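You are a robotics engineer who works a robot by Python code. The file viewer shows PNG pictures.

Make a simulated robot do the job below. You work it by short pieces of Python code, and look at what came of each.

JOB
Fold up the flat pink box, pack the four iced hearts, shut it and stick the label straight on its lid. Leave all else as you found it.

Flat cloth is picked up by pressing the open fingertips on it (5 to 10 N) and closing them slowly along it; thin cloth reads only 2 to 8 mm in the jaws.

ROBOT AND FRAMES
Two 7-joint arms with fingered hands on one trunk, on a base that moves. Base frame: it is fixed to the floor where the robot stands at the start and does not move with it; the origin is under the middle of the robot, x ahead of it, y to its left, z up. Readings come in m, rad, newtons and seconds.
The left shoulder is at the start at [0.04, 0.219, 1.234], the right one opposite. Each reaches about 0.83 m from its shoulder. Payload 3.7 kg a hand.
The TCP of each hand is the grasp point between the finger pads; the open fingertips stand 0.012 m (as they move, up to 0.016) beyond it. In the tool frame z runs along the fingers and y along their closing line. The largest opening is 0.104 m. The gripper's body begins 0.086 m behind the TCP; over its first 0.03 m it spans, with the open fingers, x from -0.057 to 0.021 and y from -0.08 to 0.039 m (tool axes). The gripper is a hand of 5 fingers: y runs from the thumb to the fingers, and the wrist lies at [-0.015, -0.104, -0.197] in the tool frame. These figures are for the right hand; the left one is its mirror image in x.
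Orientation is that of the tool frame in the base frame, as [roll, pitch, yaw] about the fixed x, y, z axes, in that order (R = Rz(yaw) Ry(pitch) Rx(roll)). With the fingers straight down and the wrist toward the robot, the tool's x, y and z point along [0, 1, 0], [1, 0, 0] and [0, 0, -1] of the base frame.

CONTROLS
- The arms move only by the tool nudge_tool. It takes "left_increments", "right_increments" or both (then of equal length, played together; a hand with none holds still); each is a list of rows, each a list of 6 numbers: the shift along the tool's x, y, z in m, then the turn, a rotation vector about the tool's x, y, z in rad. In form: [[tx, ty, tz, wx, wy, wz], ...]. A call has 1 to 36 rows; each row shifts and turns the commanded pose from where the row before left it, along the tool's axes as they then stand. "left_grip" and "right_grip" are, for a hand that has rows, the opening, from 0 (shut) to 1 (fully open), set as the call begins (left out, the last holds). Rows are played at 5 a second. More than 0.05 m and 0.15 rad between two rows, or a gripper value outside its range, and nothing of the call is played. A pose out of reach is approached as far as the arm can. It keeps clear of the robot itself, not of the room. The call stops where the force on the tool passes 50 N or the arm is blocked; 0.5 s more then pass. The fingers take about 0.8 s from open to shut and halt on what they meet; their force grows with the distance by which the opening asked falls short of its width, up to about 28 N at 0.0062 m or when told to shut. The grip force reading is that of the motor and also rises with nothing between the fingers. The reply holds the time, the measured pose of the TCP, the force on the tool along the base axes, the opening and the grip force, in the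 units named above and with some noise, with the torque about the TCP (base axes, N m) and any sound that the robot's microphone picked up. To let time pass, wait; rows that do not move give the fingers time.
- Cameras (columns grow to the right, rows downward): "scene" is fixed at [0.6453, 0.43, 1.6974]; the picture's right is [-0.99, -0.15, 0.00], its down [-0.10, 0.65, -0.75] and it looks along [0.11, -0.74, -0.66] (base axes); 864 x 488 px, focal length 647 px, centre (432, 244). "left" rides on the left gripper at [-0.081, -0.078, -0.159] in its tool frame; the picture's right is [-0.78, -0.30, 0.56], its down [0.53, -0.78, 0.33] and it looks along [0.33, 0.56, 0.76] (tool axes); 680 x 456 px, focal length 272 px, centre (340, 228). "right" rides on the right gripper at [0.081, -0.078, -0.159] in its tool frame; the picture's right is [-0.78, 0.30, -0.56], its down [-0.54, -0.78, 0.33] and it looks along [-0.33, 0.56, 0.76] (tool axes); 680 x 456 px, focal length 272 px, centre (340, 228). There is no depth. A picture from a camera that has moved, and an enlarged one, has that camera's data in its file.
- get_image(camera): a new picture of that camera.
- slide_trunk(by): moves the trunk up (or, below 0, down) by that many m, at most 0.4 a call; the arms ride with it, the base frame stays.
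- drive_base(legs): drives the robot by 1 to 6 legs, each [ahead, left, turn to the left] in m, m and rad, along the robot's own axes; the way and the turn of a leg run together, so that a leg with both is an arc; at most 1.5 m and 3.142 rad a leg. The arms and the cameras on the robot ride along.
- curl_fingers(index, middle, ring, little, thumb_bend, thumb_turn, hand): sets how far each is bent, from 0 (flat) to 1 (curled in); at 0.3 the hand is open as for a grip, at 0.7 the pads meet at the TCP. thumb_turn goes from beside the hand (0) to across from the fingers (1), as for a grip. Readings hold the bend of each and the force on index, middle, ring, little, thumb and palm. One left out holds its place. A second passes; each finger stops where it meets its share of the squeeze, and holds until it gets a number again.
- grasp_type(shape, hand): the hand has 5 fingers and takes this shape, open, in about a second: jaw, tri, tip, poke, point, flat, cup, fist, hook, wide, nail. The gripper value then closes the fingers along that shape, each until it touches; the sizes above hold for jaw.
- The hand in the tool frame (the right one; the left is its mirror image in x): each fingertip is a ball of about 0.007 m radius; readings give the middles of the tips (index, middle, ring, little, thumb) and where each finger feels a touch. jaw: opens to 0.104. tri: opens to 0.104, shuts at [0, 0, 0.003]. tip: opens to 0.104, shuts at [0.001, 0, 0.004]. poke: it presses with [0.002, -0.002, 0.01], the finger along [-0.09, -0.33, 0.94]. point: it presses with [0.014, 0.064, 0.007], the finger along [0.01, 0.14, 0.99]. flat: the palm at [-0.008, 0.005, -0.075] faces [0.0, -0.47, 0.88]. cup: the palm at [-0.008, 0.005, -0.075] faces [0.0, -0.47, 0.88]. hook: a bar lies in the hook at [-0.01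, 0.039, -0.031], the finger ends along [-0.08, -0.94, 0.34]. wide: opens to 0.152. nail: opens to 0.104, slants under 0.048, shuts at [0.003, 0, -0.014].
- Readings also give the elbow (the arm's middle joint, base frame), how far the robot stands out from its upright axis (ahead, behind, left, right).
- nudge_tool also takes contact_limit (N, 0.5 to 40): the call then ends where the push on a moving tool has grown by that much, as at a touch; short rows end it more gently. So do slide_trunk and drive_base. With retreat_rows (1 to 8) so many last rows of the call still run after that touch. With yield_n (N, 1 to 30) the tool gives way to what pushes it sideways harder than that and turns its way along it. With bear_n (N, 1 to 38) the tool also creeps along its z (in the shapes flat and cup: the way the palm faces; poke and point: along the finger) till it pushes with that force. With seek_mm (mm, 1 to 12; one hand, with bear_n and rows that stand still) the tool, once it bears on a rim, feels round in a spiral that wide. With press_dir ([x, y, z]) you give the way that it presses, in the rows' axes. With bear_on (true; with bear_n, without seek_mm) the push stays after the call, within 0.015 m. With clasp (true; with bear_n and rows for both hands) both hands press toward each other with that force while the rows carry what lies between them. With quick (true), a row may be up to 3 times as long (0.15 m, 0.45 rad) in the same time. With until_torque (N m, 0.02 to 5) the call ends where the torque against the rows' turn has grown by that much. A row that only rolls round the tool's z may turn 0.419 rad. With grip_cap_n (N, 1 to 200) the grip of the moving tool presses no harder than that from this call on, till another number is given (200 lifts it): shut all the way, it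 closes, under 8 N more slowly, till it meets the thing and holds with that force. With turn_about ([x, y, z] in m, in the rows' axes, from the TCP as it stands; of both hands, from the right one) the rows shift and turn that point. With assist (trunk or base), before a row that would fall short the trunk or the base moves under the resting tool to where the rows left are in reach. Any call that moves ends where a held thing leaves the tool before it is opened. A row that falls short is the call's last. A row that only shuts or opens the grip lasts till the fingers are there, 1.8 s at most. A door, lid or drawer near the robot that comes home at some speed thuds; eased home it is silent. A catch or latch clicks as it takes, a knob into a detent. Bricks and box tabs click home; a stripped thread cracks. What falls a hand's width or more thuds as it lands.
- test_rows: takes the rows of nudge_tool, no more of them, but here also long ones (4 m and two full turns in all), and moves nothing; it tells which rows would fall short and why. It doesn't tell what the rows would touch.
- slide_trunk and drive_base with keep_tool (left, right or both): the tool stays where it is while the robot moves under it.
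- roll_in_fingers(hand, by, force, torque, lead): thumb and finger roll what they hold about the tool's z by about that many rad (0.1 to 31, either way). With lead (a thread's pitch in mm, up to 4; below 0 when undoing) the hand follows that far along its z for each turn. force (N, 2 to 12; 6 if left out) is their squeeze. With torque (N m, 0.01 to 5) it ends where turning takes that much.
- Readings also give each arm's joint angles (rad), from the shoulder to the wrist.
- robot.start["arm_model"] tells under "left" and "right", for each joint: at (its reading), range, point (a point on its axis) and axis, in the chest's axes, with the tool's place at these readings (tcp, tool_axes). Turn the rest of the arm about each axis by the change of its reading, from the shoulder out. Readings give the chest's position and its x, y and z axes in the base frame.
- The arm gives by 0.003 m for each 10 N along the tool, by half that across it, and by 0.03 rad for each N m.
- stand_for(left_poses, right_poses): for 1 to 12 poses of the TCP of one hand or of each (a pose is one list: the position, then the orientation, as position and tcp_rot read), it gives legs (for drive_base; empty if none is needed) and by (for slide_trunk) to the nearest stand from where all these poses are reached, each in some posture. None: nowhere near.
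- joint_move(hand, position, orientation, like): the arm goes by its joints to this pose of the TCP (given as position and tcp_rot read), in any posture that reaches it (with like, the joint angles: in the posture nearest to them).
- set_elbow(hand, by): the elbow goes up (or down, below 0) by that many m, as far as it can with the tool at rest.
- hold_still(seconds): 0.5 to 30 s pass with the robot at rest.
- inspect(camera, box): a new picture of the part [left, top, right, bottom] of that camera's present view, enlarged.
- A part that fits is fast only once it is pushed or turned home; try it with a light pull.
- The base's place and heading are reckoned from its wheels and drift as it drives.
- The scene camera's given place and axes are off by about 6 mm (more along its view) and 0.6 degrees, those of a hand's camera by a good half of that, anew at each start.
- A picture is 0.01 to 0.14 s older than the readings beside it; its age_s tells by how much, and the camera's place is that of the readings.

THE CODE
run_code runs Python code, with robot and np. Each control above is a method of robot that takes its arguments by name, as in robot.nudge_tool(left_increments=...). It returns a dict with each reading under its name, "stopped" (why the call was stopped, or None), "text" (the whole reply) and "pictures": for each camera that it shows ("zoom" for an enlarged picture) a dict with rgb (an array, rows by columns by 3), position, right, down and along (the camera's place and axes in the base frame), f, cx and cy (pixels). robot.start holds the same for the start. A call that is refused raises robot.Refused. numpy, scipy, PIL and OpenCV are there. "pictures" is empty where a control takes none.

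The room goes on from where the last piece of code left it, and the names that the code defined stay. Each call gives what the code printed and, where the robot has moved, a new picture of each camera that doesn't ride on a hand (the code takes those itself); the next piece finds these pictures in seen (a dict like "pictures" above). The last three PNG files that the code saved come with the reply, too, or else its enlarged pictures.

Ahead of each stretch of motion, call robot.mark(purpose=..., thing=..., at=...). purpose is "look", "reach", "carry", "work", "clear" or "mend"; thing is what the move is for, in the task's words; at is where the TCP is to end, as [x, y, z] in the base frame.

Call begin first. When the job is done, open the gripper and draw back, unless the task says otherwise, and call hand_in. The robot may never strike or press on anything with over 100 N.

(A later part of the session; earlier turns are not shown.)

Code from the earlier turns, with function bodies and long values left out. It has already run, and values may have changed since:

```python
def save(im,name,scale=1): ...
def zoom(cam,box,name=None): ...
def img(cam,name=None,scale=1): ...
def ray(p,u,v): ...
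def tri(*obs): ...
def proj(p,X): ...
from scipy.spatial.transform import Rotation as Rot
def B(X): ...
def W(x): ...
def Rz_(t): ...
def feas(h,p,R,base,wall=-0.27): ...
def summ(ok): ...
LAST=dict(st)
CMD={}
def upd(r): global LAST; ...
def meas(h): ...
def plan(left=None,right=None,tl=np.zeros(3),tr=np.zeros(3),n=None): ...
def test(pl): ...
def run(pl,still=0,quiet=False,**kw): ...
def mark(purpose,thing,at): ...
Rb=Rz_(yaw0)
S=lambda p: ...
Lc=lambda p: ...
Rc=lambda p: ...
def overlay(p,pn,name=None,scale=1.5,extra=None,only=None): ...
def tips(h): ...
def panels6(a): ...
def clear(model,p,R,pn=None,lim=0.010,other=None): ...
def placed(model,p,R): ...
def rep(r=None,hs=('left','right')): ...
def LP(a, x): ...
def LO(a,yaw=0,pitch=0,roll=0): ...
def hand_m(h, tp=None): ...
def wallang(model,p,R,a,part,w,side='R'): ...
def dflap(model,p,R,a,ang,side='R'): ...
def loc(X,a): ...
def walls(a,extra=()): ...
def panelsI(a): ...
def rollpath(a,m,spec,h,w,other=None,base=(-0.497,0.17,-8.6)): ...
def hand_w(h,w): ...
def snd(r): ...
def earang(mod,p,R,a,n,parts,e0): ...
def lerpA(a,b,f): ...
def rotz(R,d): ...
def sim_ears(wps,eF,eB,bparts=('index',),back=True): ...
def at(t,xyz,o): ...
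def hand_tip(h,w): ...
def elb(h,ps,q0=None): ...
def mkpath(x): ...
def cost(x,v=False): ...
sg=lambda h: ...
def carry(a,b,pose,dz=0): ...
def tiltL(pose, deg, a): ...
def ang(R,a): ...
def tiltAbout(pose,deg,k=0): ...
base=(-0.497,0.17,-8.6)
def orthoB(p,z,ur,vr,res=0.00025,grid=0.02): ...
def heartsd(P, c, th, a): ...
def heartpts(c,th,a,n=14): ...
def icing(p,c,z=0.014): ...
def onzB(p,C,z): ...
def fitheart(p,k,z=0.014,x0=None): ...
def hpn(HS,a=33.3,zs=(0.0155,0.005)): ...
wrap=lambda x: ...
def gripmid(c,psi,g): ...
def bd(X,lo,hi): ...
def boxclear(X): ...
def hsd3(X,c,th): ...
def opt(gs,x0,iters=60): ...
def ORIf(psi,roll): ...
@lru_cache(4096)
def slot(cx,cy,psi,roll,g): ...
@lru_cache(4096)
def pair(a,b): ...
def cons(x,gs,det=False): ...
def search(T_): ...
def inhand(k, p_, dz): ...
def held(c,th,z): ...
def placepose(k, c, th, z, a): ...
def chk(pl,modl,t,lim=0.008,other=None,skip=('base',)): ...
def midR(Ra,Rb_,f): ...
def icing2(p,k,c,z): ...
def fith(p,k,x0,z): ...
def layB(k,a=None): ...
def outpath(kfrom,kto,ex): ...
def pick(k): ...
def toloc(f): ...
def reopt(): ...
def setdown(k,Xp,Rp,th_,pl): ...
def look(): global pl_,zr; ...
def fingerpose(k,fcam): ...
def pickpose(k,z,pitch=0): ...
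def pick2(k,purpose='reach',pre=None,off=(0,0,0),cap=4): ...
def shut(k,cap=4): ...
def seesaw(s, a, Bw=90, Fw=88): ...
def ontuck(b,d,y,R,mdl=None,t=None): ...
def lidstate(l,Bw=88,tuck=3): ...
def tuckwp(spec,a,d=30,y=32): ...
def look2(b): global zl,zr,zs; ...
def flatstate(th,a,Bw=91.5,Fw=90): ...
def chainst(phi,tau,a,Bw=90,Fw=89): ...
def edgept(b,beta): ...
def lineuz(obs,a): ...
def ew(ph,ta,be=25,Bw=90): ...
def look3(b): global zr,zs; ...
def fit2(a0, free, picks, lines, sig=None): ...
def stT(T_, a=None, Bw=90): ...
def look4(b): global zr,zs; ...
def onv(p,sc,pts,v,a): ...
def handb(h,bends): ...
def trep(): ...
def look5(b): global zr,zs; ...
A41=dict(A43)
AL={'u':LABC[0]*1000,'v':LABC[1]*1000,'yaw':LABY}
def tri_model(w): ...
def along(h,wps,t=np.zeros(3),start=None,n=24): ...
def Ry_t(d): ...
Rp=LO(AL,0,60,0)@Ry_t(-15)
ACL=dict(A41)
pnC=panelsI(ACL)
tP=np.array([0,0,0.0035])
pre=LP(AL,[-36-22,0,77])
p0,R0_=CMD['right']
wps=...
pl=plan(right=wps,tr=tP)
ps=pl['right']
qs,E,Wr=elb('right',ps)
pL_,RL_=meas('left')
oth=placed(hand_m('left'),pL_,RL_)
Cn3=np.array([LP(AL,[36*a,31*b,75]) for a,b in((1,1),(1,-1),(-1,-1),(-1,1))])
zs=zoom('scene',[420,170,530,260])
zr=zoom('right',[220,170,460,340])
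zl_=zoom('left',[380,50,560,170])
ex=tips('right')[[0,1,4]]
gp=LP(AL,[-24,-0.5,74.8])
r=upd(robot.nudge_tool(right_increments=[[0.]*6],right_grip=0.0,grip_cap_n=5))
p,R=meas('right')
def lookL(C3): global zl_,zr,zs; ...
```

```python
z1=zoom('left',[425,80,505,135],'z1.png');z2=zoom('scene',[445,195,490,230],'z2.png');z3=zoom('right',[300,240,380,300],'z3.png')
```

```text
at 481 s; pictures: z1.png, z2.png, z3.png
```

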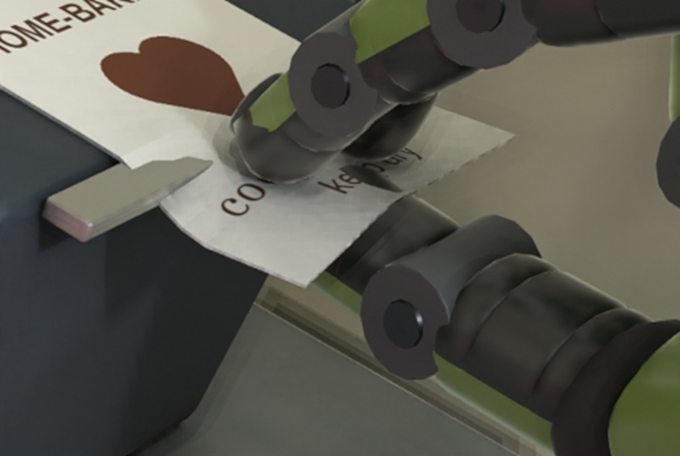

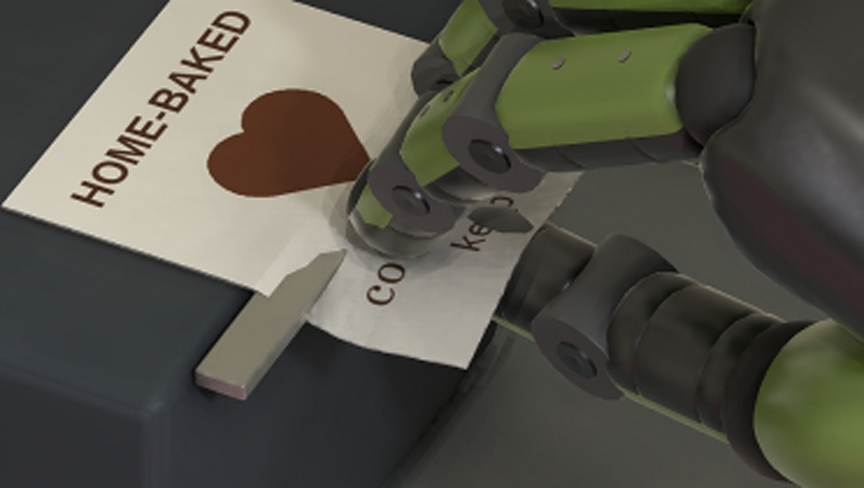

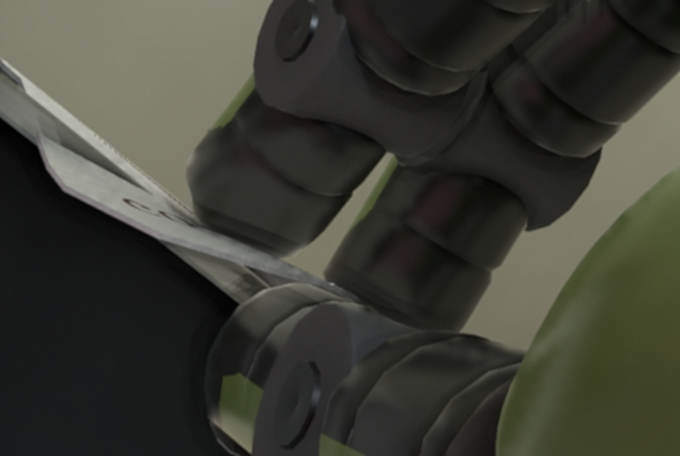

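```python
LAST.pop('right_touch',None)
e=LP(AL,[-20,-0.5,88])
mark('work','label',LP(AL,[-6,-0.5,120])-Rp@tP)
r=run(plan(right=[(LP(AL,[-23.5,-0.5,81]),Rp,0.004),(e,Rp,0.004)],tr=tP),still=2,contact_limit=7)
def prep(a):
    p,R=meas('right');print(LAST['right_fingertips'][:2],LAST['right_fingertips'][4],'touch',[None if t is None else loc(p+R@np.array(t),a).tolist() for t in LAST.get('right_touch',[])],LAST['right_grasp_force'],np.round(Rb.T@np.array(LAST['right_mean force']),2))
prep(AL)
z1=zoom('left',[410,55,520,135],'z1.png');z2=zoom('scene',[430,185,490,230],'z2.png');z3=zoom('right',[270,220,400,320],'z3.png')
```

```text
extra {'left_mean force': [-0.03, 0.42, 0.35], 'right_mean force': [-0.51, 0.3, 0.22], 'right_touch': [[0.0067, 0.0012, 0.004], [-0.0078, -0.0024, 0.0031], None, None, [-0.0011, -0.0008, 0.0042]]}
right tcp [ 0.1454 -0.2269  0.0888] err [ 1.7  3.3 -0.9] 0.007 F [ 0.8  0.5 -0.5] M [-0.02  0.   -0.02] w 0.0007 ff [1.4, 1.4, 0.0, 0.0, 3.6, 0.0]
    q [0.471, 0.45, -0.559, 1.147, -1.616, -0.487, 2.112] elbow [-0.362 -0.199  0.163] index [ 154.7 -219.9   91.5] [0.0088, 0.0068, 0.0042]
[[0.0088, 0.0068, 0.0042], [-0.0093, 0.0038, 0.0031]] [0.0003, -0.0074, 0.0017] touch [[-16.0, 9.2, 87.0], [-21.7, -4.6, 86.2], None, None, [-18.5, 1.6, 86.2]] 5.2 [-0.58  0.14  0.22]
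at 483 s; pictures: scene, z1.png, z2.png, z3.png
```

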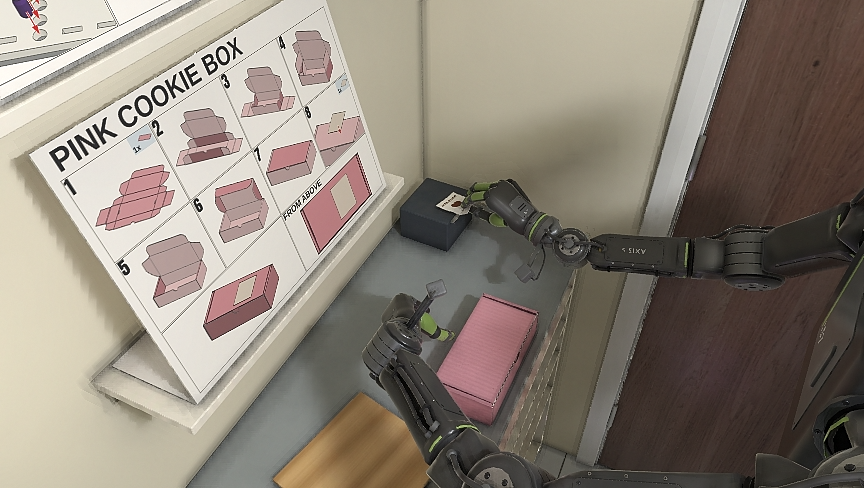

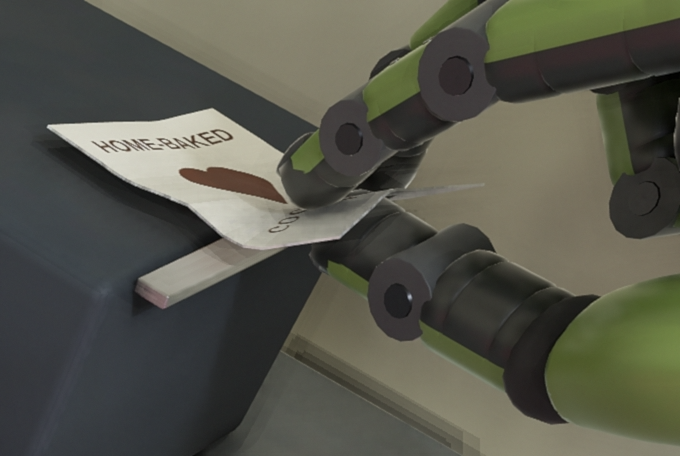

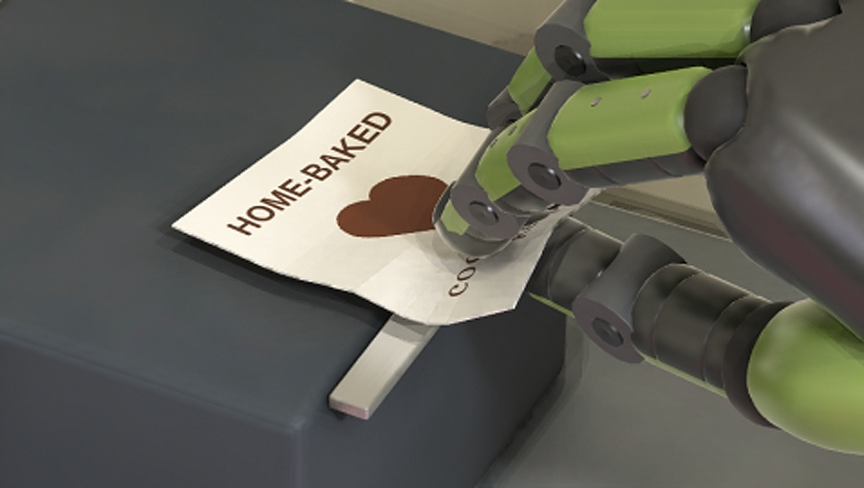

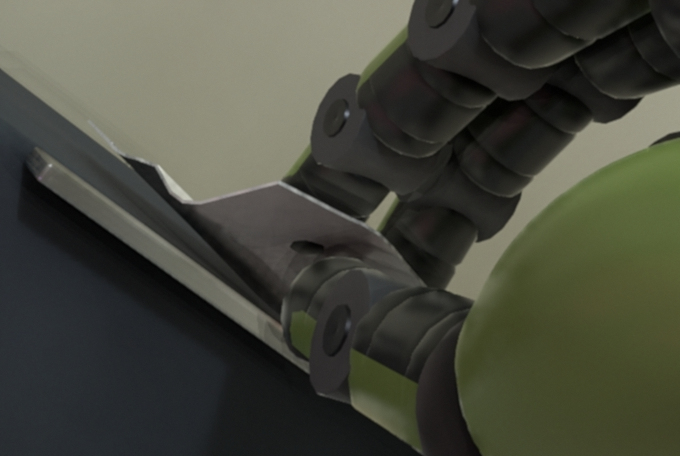

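```python
LAST.pop('right_touch',None)
e=np.array([0.085,-0.155,0.135])
mark('carry','label',LP(A41,[-22,-20,85]))
r=run(plan(right=[(LP(AL,[-21,0,105]),Rp,0.008),(LP(AL,[-26,4,128]),Rp,0.014),(e,Rp,0.025)],tr=tP),still=2)
prep(AL)
pL=img('left');pS=img('scene');pR=img('right')
def zat(cam,p0,X,half):
    uv=proj(p0,W(X))[0];return zoom(cam,[int(uv[0]-half*1.4),int(uv[1]-half),int(uv[0]+half*1.4),int(uv[1]+half)])
p,R=meas('right');X=p+R@np.array([0,0,0.025])
z1=zat('left',pL,X,60);z2=zat('scene',pS,X,32);z3=zat('right',pR,X,65)
save(z1['rgb'],'z1.png');save(z2['rgb'],'z2.png');save(z3['rgb'],'z3.png')
```

```text
extra {'left_mean force': [-0.09, 0.21, -0.07], 'right_mean force': [-0.12, 0.18, 0.09], 'right_touch': [[0.0074, -0.0002, 0.0042], [-0.008, -0.0016, 0.0025], None, None, [-0.0003, -0.0011, 0.0033]]}
right tcp [ 0.0828 -0.1532  0.1358] err [ 0.7  0.8 -0.9] 0.007 F [-0.2 -0.8 -0.1] M [-0.03 -0.01  0.05] w 0.0004 ff [0.8, 1.1, 0.1, 0.1, 2.8, 0.0]
    q [0.243, 0.419, -0.469, 1.642, -1.185, -0.576, 1.47] elbow [-0.42  -0.184  0.134] index [  92.1 -146.2  138.5] [0.0088, 0.0068, 0.0042]
[[0.0088, 0.0068, 0.0042], [-0.0093, 0.0038, 0.0031]] [0.0003, -0.0074, 0.0017] touch [[-82.8, 80.0, 132.6], [-88.4, 65.6, 134.2], None, None, [-85.8, 72.8, 133.2]] 3.5 [-0.17  0.14  0.09]
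at 485 s; pictures: scene, z1.png, z2.png, z3.png
```

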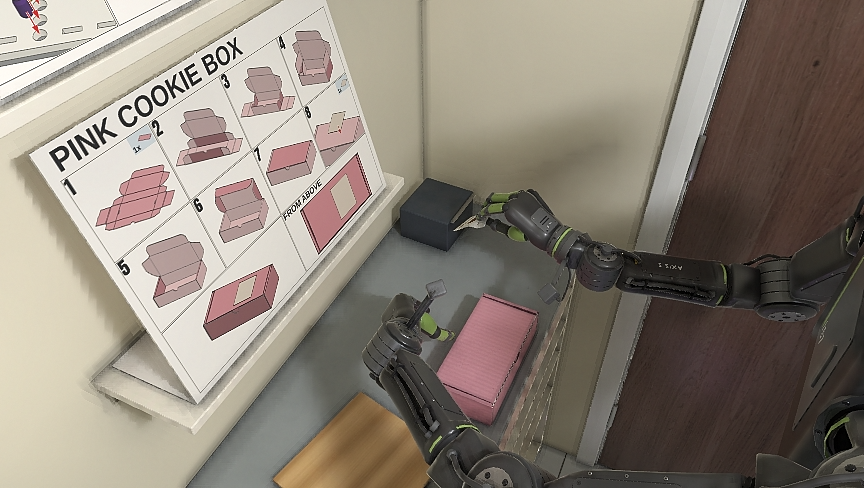

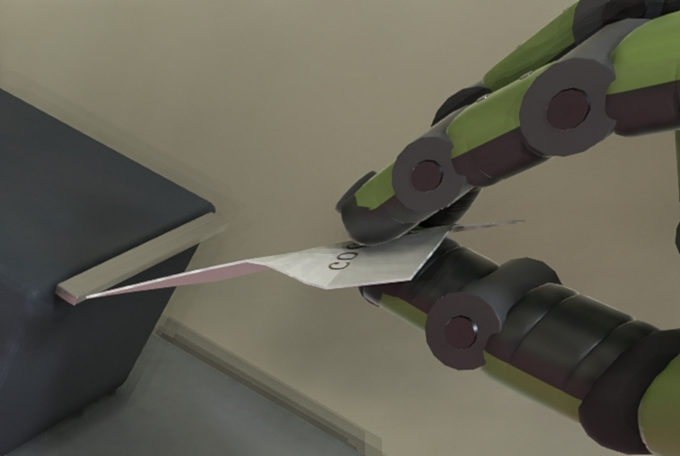

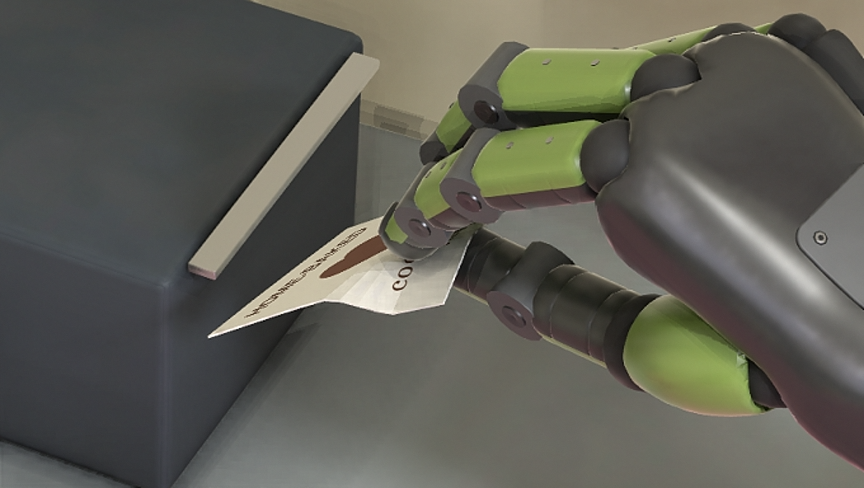

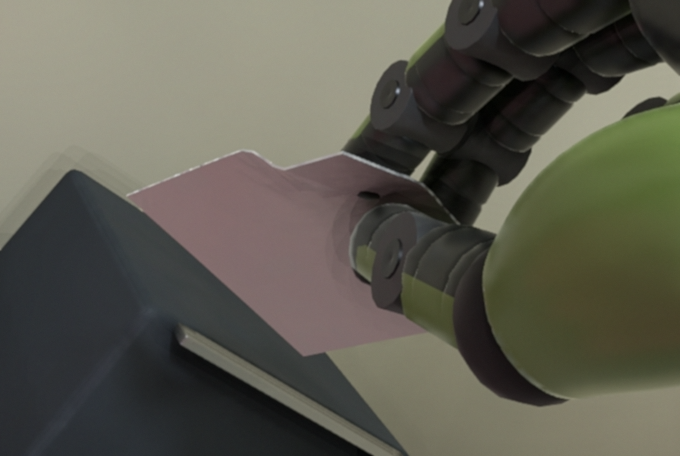

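```python
p,R=meas('right')
obs={'BL':[(S(z2),208,337),(Lc(z1),86,298),(Rc(z3),128,195)],'k1':[(S(z2),325,301),(Lc(z1),262,260),(Rc(z3),245,150)],'k2':[(S(z2),395,314),(Lc(z1),328,288),(Rc(z3),283,168)],'FL':[(S(z2),444,304),(Lc(z1),411,280),(Rc(z3),344,153)]}
PT={}
for k,o in obs.items():
    X,res=tri(*o);PT[k]=B(X);print(k,np.round(B(X)*1000,1),'tool',np.round((B(X)-p)@R*1000,1),np.round(res*1000,1))
def atdist(cam,px,P0,L):
    o,d=ray(cam,*px);o=B(o);d=Rb.T@d;b=(o-P0)@d;c=(o-P0)@(o-P0)-L*L;D=b*b-c
    return [o+d*(-b+s_*np.sqrt(max(D,0))) for s_ in(-1,1)]
for X in atdist(Rc(z3),(305,356),PT['BL'],0.062): print('BR',np.round(X*1000,1),np.round((X-p)@R*1000,1))
for X in atdist(Lc(z1),(526,221),PT['FL'],0.060): print('FR',np.round(X*1000,1),np.round((X-p)@R*1000,1))
print([np.round(np.linalg.norm(PT[a]-PT[b])*1000,1) for a,b in(('BL','k1'),('k1','k2'),('k2','FL'),('BL','FL'))])
```

```text
BL [ 138.2 -131.8   98.7] tool [40.2 -4.9 57.1] [0.6 2.1 2.5]
k1 [ 105.5 -127.9  124.9] tool [31.7  1.2 16.3] [1.4 1.  2.1]
k2 [  89.  -127.   127.2] tool [27.7 -5.2  1.4] [0.6 2.  2.2]
FL [  76.1 -125.9  135.9] tool [ 24.2  -4.1 -13.7] [0.7 2.1 2.7]
BR [  80.4 -153.6  104.2] [  2.9 -28.5  13.6]
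BR [ 123.5 -191.8   94.2] [-20.5 -14.3  65.2]
FR [ 63.6 -74.6 164.5] [ 66.   12.7 -53.3]
FR [  70.2 -185.5  134.3] [-34.2  -6.7   0.1]
[np.float64(42.2), np.float64(16.6), np.float64(15.6), np.float64(72.6)]
at 485 s; pictures: none, as the robot has not moved
```

```python
zb=zoom('scene',[425,285,555,430],'zb.png');zbl=zoom('left',[240,225,620,456],'zbl.png')
ACL=dict(A41);ACL.update(lid=91.5,tuck=90,dL=90,dR=90);pn=panels6(ACL)
overlay(S(zb),pn,'zb.png',2.0,only=('lid','F','oL','oR'));overlay(Lc(zbl),pn,'zbl.png',1.6,only=('lid','F','oL','oR'));
```

```text
at 485 s; pictures: zb.png, zbl.png
```

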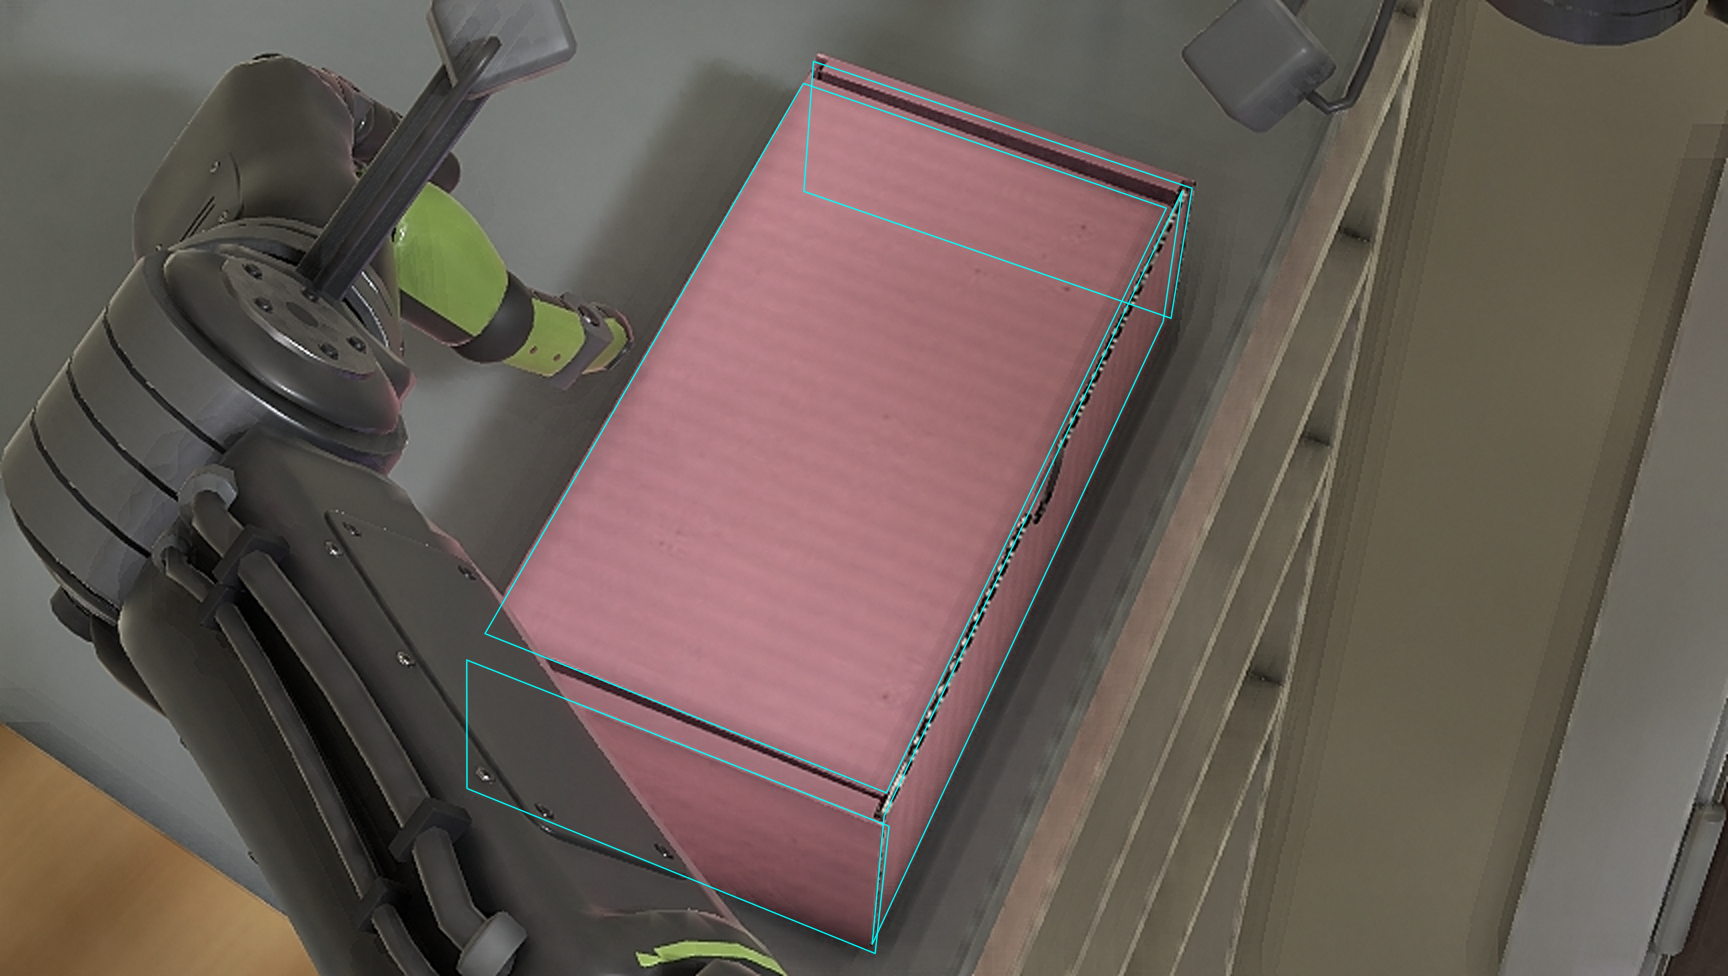

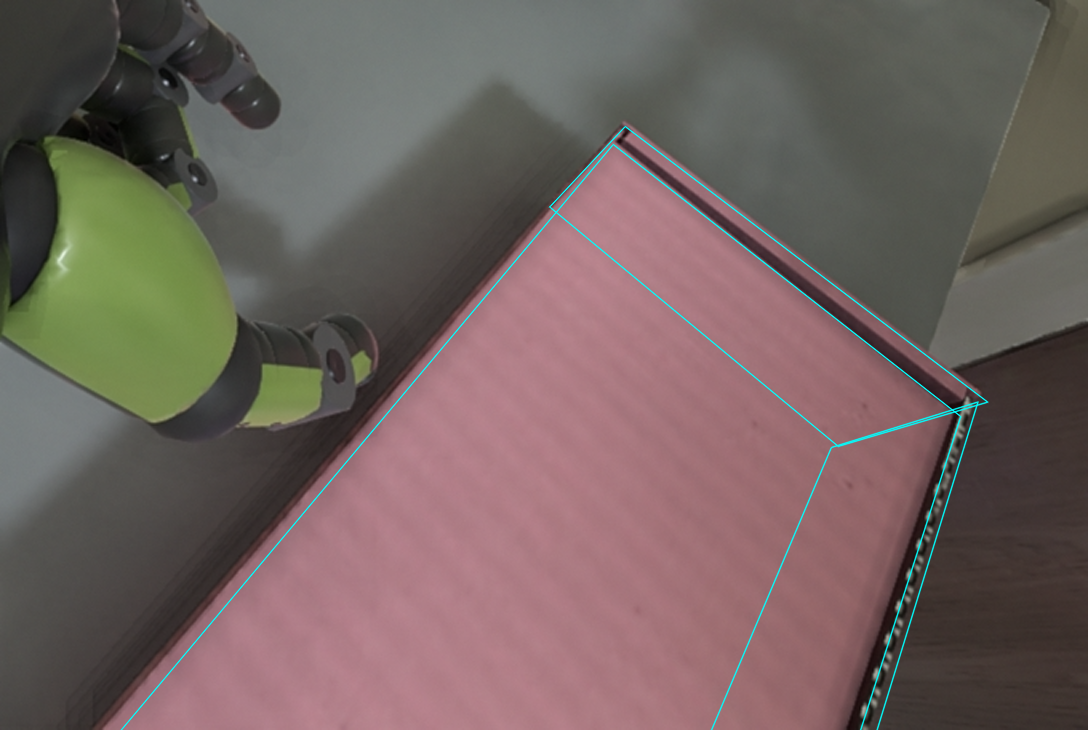

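```python
def online(cam,sc,pts,z,a):
    return np.array([loc(x,a)[:2] for x in onzB(cam,np.array(pts,float)/sc,z)])
for nm,pts in (('back',[(505,592),(650,345),(803,85)]),('front',[(887,808),(1000,573),(1100,360),(1183,192)]),('right',[(820,54),(1196,181)]),('left',[(570,697),(878,822)]),('lidL',[(553,662),(884,795)]),('lidR',[(818,80),(1168,204)])):
    print(nm,online(S(zb),2.0,pts,0.0505,A41).tolist())
print('Lcam back',online(Lc(zbl),1.6,[(108,725),(350,440),(610,140)],0.0505,A41).tolist(),'front',online(Lc(zbl),1.6,[(868,720),(915,580),(968,405)],0.0505,A41).tolist())
```

```text
back [[52.0, 84.9], [51.6, 2.0], [51.0, -95.7]]
front [[-50.0, 101.8], [-50.2, 30.1], [-49.8, -41.0], [-50.5, -102.5]]
right [[51.2, -108.0], [-52.3, -107.6]]
left [[26.1, 105.1], [-49.5, 106.0]]
lidL [[33.6, 98.0], [-48.2, 98.9]]
lidR [[48.1, -99.0], [-48.4, -97.0]]
Lcam back [[53.5, 77.9], [53.6, 15.8], [52.8, -96.8]] front [[-47.7, -18.9], [-48.2, -50.3], [-47.8, -99.8]]
at 485 s; pictures: none, as the robot has not moved
```

```python
AB=dict(A41);AB.update(u=A41['u']+0.3,v=A41['v']-0.3,yaw=-0.7,lid=91.5,tuck=90,dL=90,dR=90);pnC=panelsI(AB)
LT={'BL':np.array([40.2,-4.9,57.1]),'BR':np.array([-20.5,-14.3,65.2]),'FL':np.array([24.2,-4.1,-13.7]),'FR':np.array([-34.2,-6.7,0.1])}
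Fm=(LT['BL']+LT['BR'])/2000;Nm=(LT['FL']+LT['FR'])/2000
a_=Fm-Nm;a_/=np.linalg.norm(a_);e_=LT['BL']-LT['BR'];e_=e_-a_*(e_@a_);e_/=np.linalg.norm(e_);Lf=np.c_[a_,e_,np.cross(a_,e_)]
def Rlab(tilt): return Rz_(np.radians(AB['yaw']))@Rot.from_euler('y',tilt,degrees=True).as_matrix()@Lf.T
mR=hand_m('right')
for tilt in (22,26,30):
    Rq=Rlab(tilt);pq=LP(AB,[35,-20,51])-Rq@Fm
    print(tilt,ang(Rq,AB),loc(pq,AB),clear(mR,pq,Rq,pnC,0.025))
Rq=Rlab(26);pq=LP(AB,[35,-20,51])-Rq@Fm;othR=placed(mR,pq,Rq)
test(plan(right=[(LP(AB,[45,-80,95]),Rq,0.03),(LP(AB,[35,-20,66]),Rq,0.02),(LP(AB,[35,-20,51]),Rq,0.02)],tr=Fm))
mL40,ti40,tt40=hand_tip('left',0.028);tM=(ti40+tt40)/2;print(ti40,tt40)
for o in ((-90,0,0),(-90,0,-15),(-90,0,15),(-75,0,0)):
    RL=LO(AB,*o);pl_=LP(AB,[28,-20,58])-RL@tM
    ps=along('left',[(LP(AB,[70,-15,90]),midR(CMD['left'][1],RL,0.4)),(LP(AB,[32,-20,95]),RL),(LP(AB,[28,-20,58]),RL),(LP(AB,[-32,-20,56]),RL)],tM);qs,E,Wr=elb('left',ps)
    print(o,np.round(RL[:,2],2),clear(mL40,pl_,RL,None,0.04,othR),'| q',np.round(qs[[-8,-1]],2).tolist(),np.round(E[-8],3),summ(feas('left',pl_,RL,base)))
```

```text
22 [ -8.5  73.3 -12.1] [-20.8 -15.7  79.2] thumb-F:10 thumb-lid:11 thumb-tuck:11
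26 [ -7.7  69.3 -12.7] [-18.7 -15.7  83. ] thumb-F:16 thumb-lid:16 thumb-tuck:16
30 [ -6.7  65.2 -13.2] [-16.3 -15.7  86.7] thumb-F:22 thumb-lid:22 thumb-tuck:22
rows 10 TEST: every row is in reach
right fingertips at the last pose, as now bent (base frame): [[0.638, -0.256, 0.906], [0.629, -0.272, 0.909], [0.566, -0.256, 0.926], [0.555, -0.264, 0.929], [0.628, -0.264, 0.897]]
[-0.0005  0.0206  0.0037] [-0.     -0.0216  0.003 ]
(-90, 0, 0) [ 0.  0. -1.] thumb-other:24 index-other:31 middle-other:35 palm-other:38 | q [[1.18, 0.2, -1.28, 1.08, 1.57, -1.02, -0.61], [1.11, 0.28, -1.39, 1.39, 1.39, -0.93, -0.46]] [-0.129  0.382  0.3  ] [  -5, 125] 0.60 [  -5, 125] 0.60 
(-90, 0, -15) [-0.26  0.   -0.97] wrist-ledge:29 thumb-other:32 index-other:37 | q [[1.2, 0.05, -1.19, 0.7, 1.74, -1.24, -0.8], [1.08, 0.18, -1.27, 1.1, 1.64, -1.13, -0.64]] [-0.13   0.334  0.306] [ -10, 125] 0.43 [ -10, 125] 0.43 
(-90, 0, 15) [ 0.26 -0.   -0.97] palm-other:15 thumb-other:16 index-other:22 middle-other:26 cam-other:38 | q [[1.2, 0.29, -1.4, 1.33, 1.32, -0.83, -0.4], [1.13, 0.34, -1.51, 1.6, 1.01, -0.82, -0.2]] [-0.128  0.41   0.305] [   0, 125] 0.69 [   0, 125] 0.55 
(-75, 0, 0) [ 0.  0. -1.] thumb-other:18 middle-other:34 index-other:38 palm-other:40 | q [[1.21, 0.26, -1.39, 1.25, 1.39, -0.9, -0.21], [1.14, 0.32, -1.48, 1.51, 1.16, -0.85, 0.02]] [-0.126  0.4    0.308] [   0, 125] 0.65 [   0, 125] 0.39
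at 485 s; pictures: scene
```

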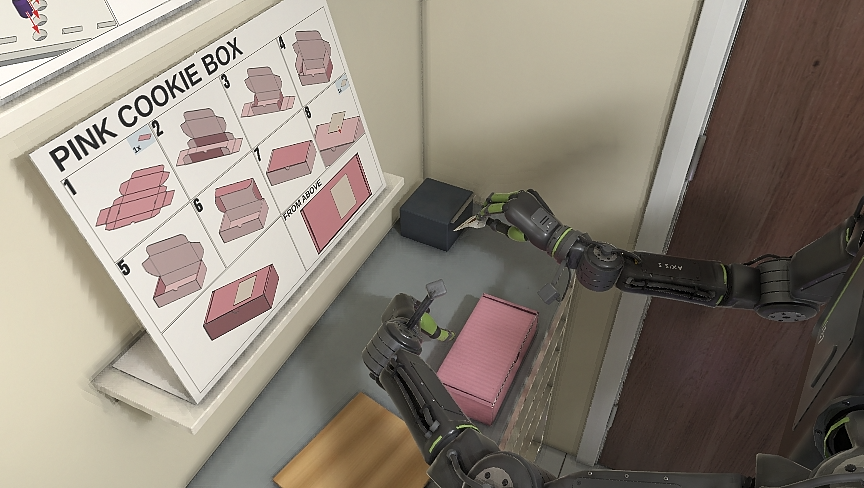

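```python
Rq=Rlab(25);R0_=CMD['right'][1];print(loc(CMD['right'][0]+R0_@Fm,AB))
e=LP(AB,[35,-20,63])
mark('carry','label',LP(AB,[35,-20,51])-Rq@Fm)
pl=plan(right=[(LP(AB,[62,-125,93]),midR(R0_,Rq,0.5),0.03),(LP(AB,[36,-55,76]),Rq,0.025),(e,Rq,0.013)],tr=Fm)
pL_,RL_=meas('left');oth=placed(hand_m('left'),pL_,RL_)
mRl=dict(mR);mRl['label']=np.array([[*(v/1000),0.001] for v in LT.values()])
print([clear(mRl,p,R,pnC,0.015,oth) for p,R in pl['right']])
r=run(pl,still=2)
prep(AB)
def looklab():
    global z1,z2,z3
    pL=img('left');pS=img('scene');pR=img('right');p,R=meas('right');X=p+R@np.array([0.003,-0.005,0.028])
    z1=zat('left',pL,X,85);z2=zat('scene',pS,X,32);z3=zat('right',pR,X,65)
    C3=np.array([p+R@LT[k]/1000 for k in('BL','BR','FR','FL')]);Tg=np.array([LP(AB,[36*a,31*b-20,50.5]) for a,b in((1,1),(1,-1),(-1,-1),(-1,1))])
    overlay(Lc(z1),{'t':Tg},'z1.png',1.5,extra=C3);overlay(S(z2),{'t':Tg},'z2.png',1.5,extra=C3);overlay(Rc(z3),{'t':Tg},'z3.png',1.5,extra=C3)
looklab()
```

```text
[ 139.6 -217.8   97.6]
['', '', '', '', '', '', '', '', '', '', 'label-lid:11']
extra {'left_mean force': [-0.14, -0.17, -0.3], 'right_mean force': [0.22, -0.41, -0.03], 'right_touch': [[0.0073, 0.0011, 0.0039], [-0.0074, -0.0016, 0.003], None, None, [-0.0012, -0.0011, 0.0032]]}
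right tcp [-0.0261  0.0424  0.094 ] err [ 0.1  1.3 -0.1] 0.008 F [ 0.4 -0.1  0.2] M [ 0.01  0.02 -0.02] w 0.0 ff [0.9, 1.2, 0.0, 0.0, 2.6, 0.0]
    q [0.023, 0.265, -0.822, 1.688, -1.84, -0.838, 1.719] elbow [-0.476 -0.123  0.105] index [-18.4  51.   97. ] [0.0088, 0.0068, 0.0042]
[[0.0088, 0.0068, 0.0042], [-0.0096, 0.0034, 0.0039]] [-0.0007, -0.0076, 0.0028] touch [[-14.2, -7.9, 92.2], [-18.0, -22.4, 93.1], None, None, [-16.8, -16.3, 92.2]] 3.5 [ 0.33 -0.33 -0.03]
Traceback (most recent call last):
  File "code276", line 17, in <module>
    looklab()
    ~~~~~~~^^
  File "code276", line 14, in looklab
    z1=zat('left',pL,X,85);z2=zat('scene',pS,X,32);z3=zat('right',pR,X,65)
  File "code271", line 9, in zat
    uv=proj(p0,W(X))[0];return zoom(cam,[int(uv[0]-half*1.4),int(uv[1]-half),int(uv[0]+half*1.4),int(uv[1]+half)])
                               ~~~~^^^^^^^^^^^^^^^^^^^^^^^^^^^^^^^^^^^^^^^^^^^^^^^^^^^^^^^^^^^^^^^^^^^^^^^^^^^^^^^
  File "code2", line 7, in zoom
    r=robot.inspect(camera=cam,box=list(box))
Refused: 459 is not a number from 0 to 456
at 488 s; pictures: scene
```

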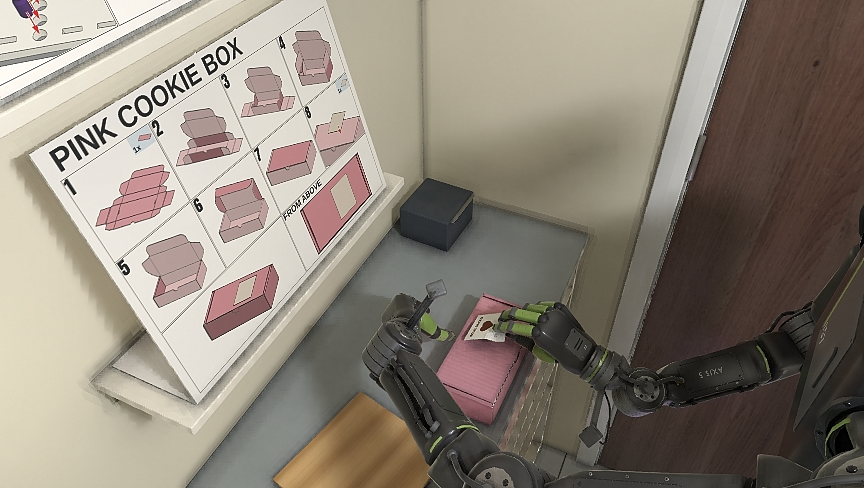

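```python
def zat(cam,p0,X,half):
    uv=proj(p0,W(X))[0];Hh,Ww=p0['rgb'].shape[:2];hx=half*Ww/Hh
    x=min(max(uv[0],hx),Ww-hx);y=min(max(uv[1],half),Hh-half)
    return zoom(cam,[int(x-hx+0.5),int(y-half+0.5),int(x+hx),int(y+half)])
def looklab():
    global z1,z2,z3
    pL=img('left');pS=img('scene');pR=img('right');p,R=meas('right');X=p+R@np.array([0.003,-0.005,0.028])
    z1=zat('left',pL,X,105);z2=zat('scene',pS,X,45);z3=zat('right',pR,X,90)
    C3=np.array([p+R@LT[k]/1000 for k in('BL','BR','FR','FL')]);Tg=np.array([LP(AB,[36*a,31*b-20,50.5]) for a,b in((1,1),(1,-1),(-1,-1),(-1,1))])
    overlay(Lc(z1),{'t':Tg},'z1.png',1.5,extra=C3);overlay(S(z2),{'t':Tg},'z2.png',1.5,extra=C3);overlay(Rc(z3),{'t':Tg},'z3.png',1.5,extra=C3)
looklab()
```

```text
at 488 s; pictures: z1.png, z2.png, z3.png
```

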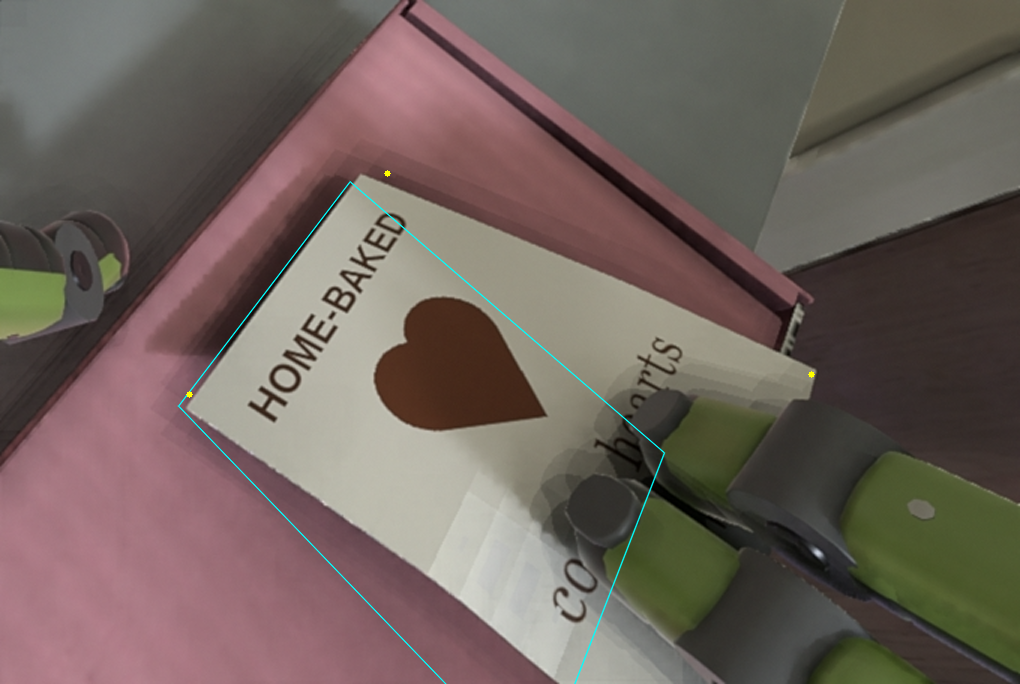

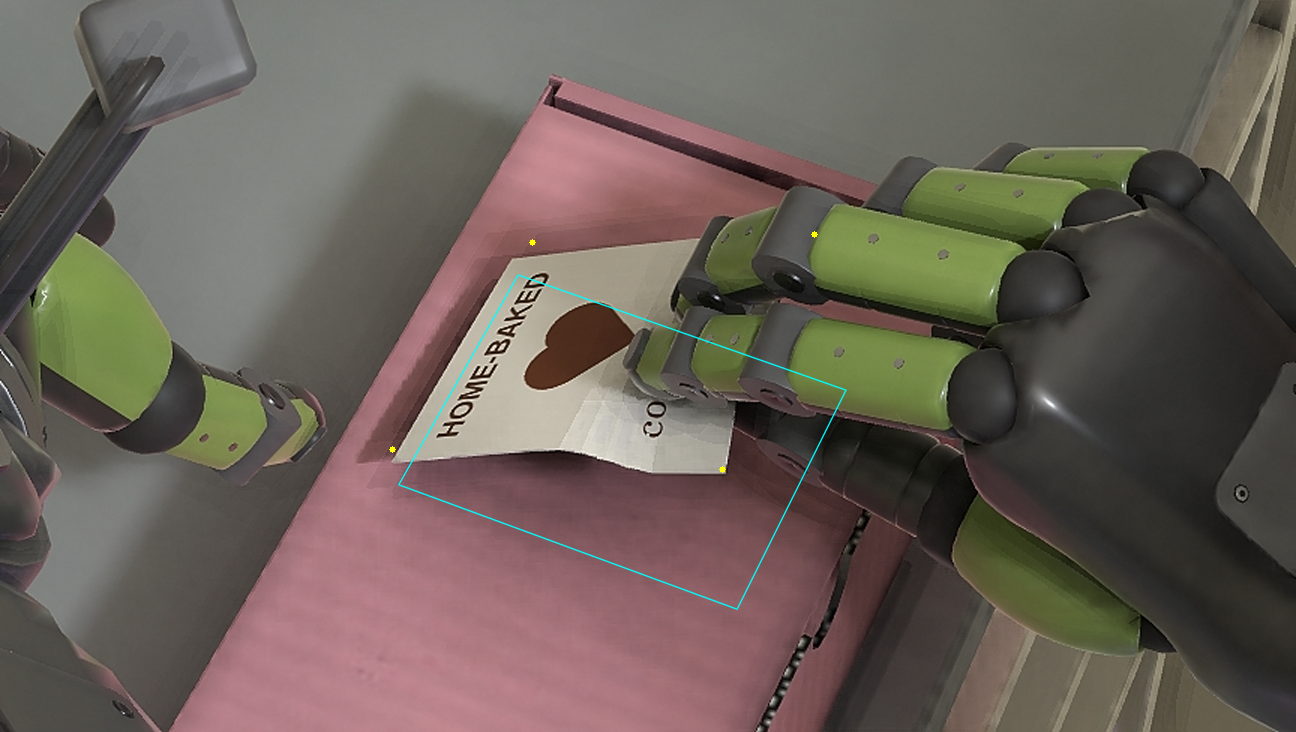

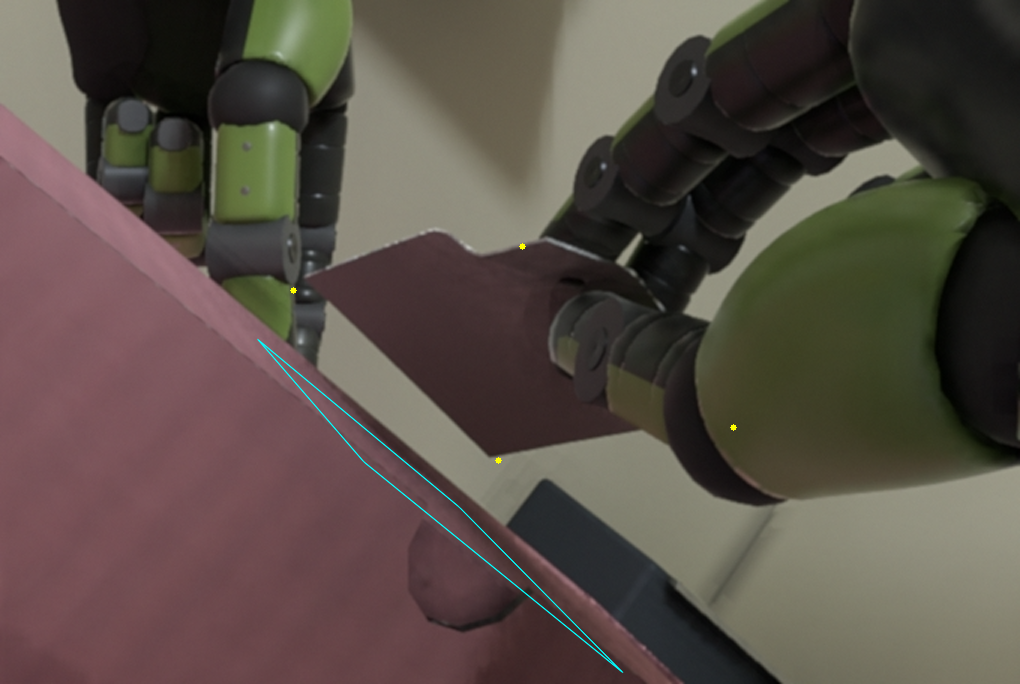

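```python
for k,o in {'BL':[(S(z2),393,463),(Lc(z1),187,409),(Rc(z3),304,279)],'BR':[(S(z2),513,259),(Lc(z1),361,175),(Rc(z3),491,456)]}.items():
    o=[(c,u/1.5,v/1.5) for c,u,v in o]
    for sel in ((0,1,2),(0,2),(1,2),(0,1)):
        X,res=tri(*[o[i] for i in sel]);print(k,sel,loc(B(X),AB),np.round(res*1000,1))
print('R cam',loc(B(Rc(z3)['position']),AB))
def onu(p,sc,pts,u,a):
    out=[]
    for px in pts:
        o,d=ray(p,px[0]/sc,px[1]/sc);o=loc(B(o),a);d=(Rb.T@d)@Rz_(np.radians(a['yaw']));out.append(o+d*(u-o[0])/d[0])
    return np.round(out,1).tolist()
print('front top edge from R',onu(Rc(z3),1.5,[(0,157),(150,280),(310,405),(560,600)],-51,AB))
print('back edge from R',onu(Rc(z3),1.5,[(0,103),(150,228),(330,378),(560,570),(680,682)],51,AB))
print('back edge from L',online(Lc(z1),1.5,[(3,466),(200,235),(395,15)],0.0505,AB).tolist(),'right',online(Lc(z1),1.5,[(430,4),(812,298)],0.0505,AB).tolist())
print('back edge from S',online(S(z2),1.5,[(178,725),(330,462),(540,104)],0.0505,AB).tolist(),'right',online(S(z2),1.5,[(556,76),(870,184)],0.0505,AB).tolist())
```

```text
BL (0, 1, 2) [35.6 14.6 63.9] [1.7 0.7 2.1]
BL (0, 2) [34.9 14.7 64.1] [1.9 1.9]
BL (1, 2) [36.  13.9 64.7] [1.3 1.3]
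BL (0, 1) [36.1 14.  60.5] [0.3 0.3]
BR (0, 1, 2) [ 35.5 -46.8  61.9] [1.4 1.1 2.2]
BR (0, 2) [ 34.5 -46.5  62.4] [1.7 1.7]
BR (1, 2) [ 35.8 -47.4  62.3] [1.6 1.6]
BR (0, 1) [ 36.2 -48.   58.7] [0.3 0.3]
R cam [-179.4   83.2   60.9]
front top edge from R [[-51.0, 75.3, 52.2], [-51.0, 54.6, 52.2], [-51.0, 29.4, 52.7], [-51.0, -19.7, 53.8]]
back edge from R [[51.0, 76.4, 52.7], [51.0, 39.5, 52.9], [51.0, -12.5, 53.2], [51.0, -95.7, 53.6], [51.0, -151.5, 51.5]]
back edge from L [[51.9, 40.2], [52.1, -16.8], [51.0, -98.4]] right [[46.3, -109.0], [-51.1, -107.8]]
back edge from S [[50.5, 83.4], [50.8, 11.6], [50.6, -98.3]] right [[50.7, -107.5], [-21.1, -106.9]]
at 488 s; pictures: none, as the robot has not moved
```

```python
p,R=meas('right')
BLm=LP(AB,[36.1,14.0,60.9]);BRm=LP(AB,[36.1,-48.0,59.0]);Fm2=((BLm+BRm)/2-p)@R;print(Fm2*1000)
Rq2=Rz_(np.radians(AB['yaw']))@Rot.from_euler('x',-1.7,degrees=True).as_matrix()@Rz_(-np.radians(AB['yaw']))@CMD['right'][1]
Fc=CMD['right'][0]+CMD['right'][1]@Fm2;print('commanded',loc(Fc,AB))
RLt=LO(AB,-90,0,0);RL0=CMD['left'][1];print(loc(CMD['left'][0]+RL0@tM,AB))
wl=[(LP(AB,[92,-19,70]),midR(RL0,RLt,0.12),0.015),(LP(AB,[68,-20,100]),midR(RL0,RLt,0.55),0.025),(LP(AB,[36,-20,92]),RLt,0.02),(LP(AB,[31,-20,78]),RLt,0.012)]
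wr=[(LP(AB,[35.7,-20.3,52.5]),Rq2,0.004)]
pl=plan(left=wl,right=wr,tl=tM,tr=Fm2)
lab=np.array([[*((LT['BL']*a*b+LT['BR']*a*(1-b)+LT['FL']*(1-a)*b+LT['FR']*(1-a)*(1-b))/1000),0.001] for a in np.linspace(0,1,6) for b in np.linspace(0,1,6)]);mRl=dict(mR);mRl['label']=lab
qs,E,Wr=elb('left',pl['left'])
for i,((p1,R1),(p2,R2)) in enumerate(zip(pl['left'],pl['right'])):
    print(i,loc(p1,AB),np.round(qs[i],2),clear(mL40 if i>2 else hand_m('left'),p1,R1,pnC,0.025,placed(mRl,p2,R2)))
test(pl)
```

```text
[ 12.1476 -11.639   62.7522]
commanded [ 36.  -18.4  60.1]
[ 97.9 -16.1  43.2]
0 [ 99.6 -14.2  45.4] [ 0.97  0.19 -1.1   0.8   1.73 -0.7  -0.01] thumb-B:7 thumb-lid:8
1 [ 96.6 -15.8  59.4] [ 1.    0.2  -1.12  0.83  1.72 -0.73 -0.03] thumb-B:8 thumb-lid:8 thumb-other:21
2 [ 93.4 -17.4  72.9] [ 1.03  0.21 -1.13  0.87  1.71 -0.76 -0.05] thumb-B:15 thumb-lid:15 thumb-other:20
3 [ 88.1 -17.9  79.6] [ 1.05  0.21 -1.14  0.88  1.7  -0.81 -0.13] thumb-B:23 thumb-lid:23
4 [ 82.8 -18.3  86.3] [ 1.08  0.21 -1.15  0.89  1.69 -0.85 -0.21] 
5 [ 77.5 -18.8  93. ] [ 1.1   0.2  -1.17  0.91  1.68 -0.89 -0.28] 
6 [ 72.1 -19.3  99.7] [ 1.13  0.2  -1.18  0.93  1.66 -0.92 -0.35] 
7 [ 66.2 -19.6 102.4] [ 1.15  0.19 -1.2   0.95  1.65 -0.95 -0.42] 
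8 [ 59.9 -19.9 100.9] [ 1.16  0.19 -1.22  0.98  1.63 -0.98 -0.48] 
9 [ 53.5 -20.1  99.5] [ 1.17  0.19 -1.24  1.    1.61 -0.99 -0.54] 
10 [ 47.1 -20.2  98. ] [ 1.18  0.19 -1.27  1.03  1.59 -1.01 -0.6 ] 
11 [ 40.7 -20.4  96.4] [ 1.19  0.18 -1.29  1.07  1.57 -1.02 -0.65] 
12 [ 35.1 -20.5  92.1] [ 1.19  0.18 -1.31  1.1   1.54 -1.03 -0.69] index-other:19 thumb-other:21
13 [ 31.2 -20.5  81.4] [ 1.17  0.19 -1.32  1.1   1.53 -1.01 -0.69] index-other:8 thumb-other:11 index-lid:18 thumb-lid:19
rows 13 TEST: every row is in reach
left fingertips at the last pose, as now bent (base frame): [[0.663, -0.318, 0.9], [0.683, -0.284, 0.951], [0.699, -0.286, 0.96], [0.711, -0.288, 0.966], [0.684, -0.25, 0.901]]
right fingertips at the last pose, as now bent (base frame): [[0.637, -0.256, 0.909], [0.629, -0.272, 0.912], [0.565, -0.255, 0.928], [0.554, -0.263, 0.931], [0.627, -0.265, 0.9]]
at 488 s; pictures: scene
```

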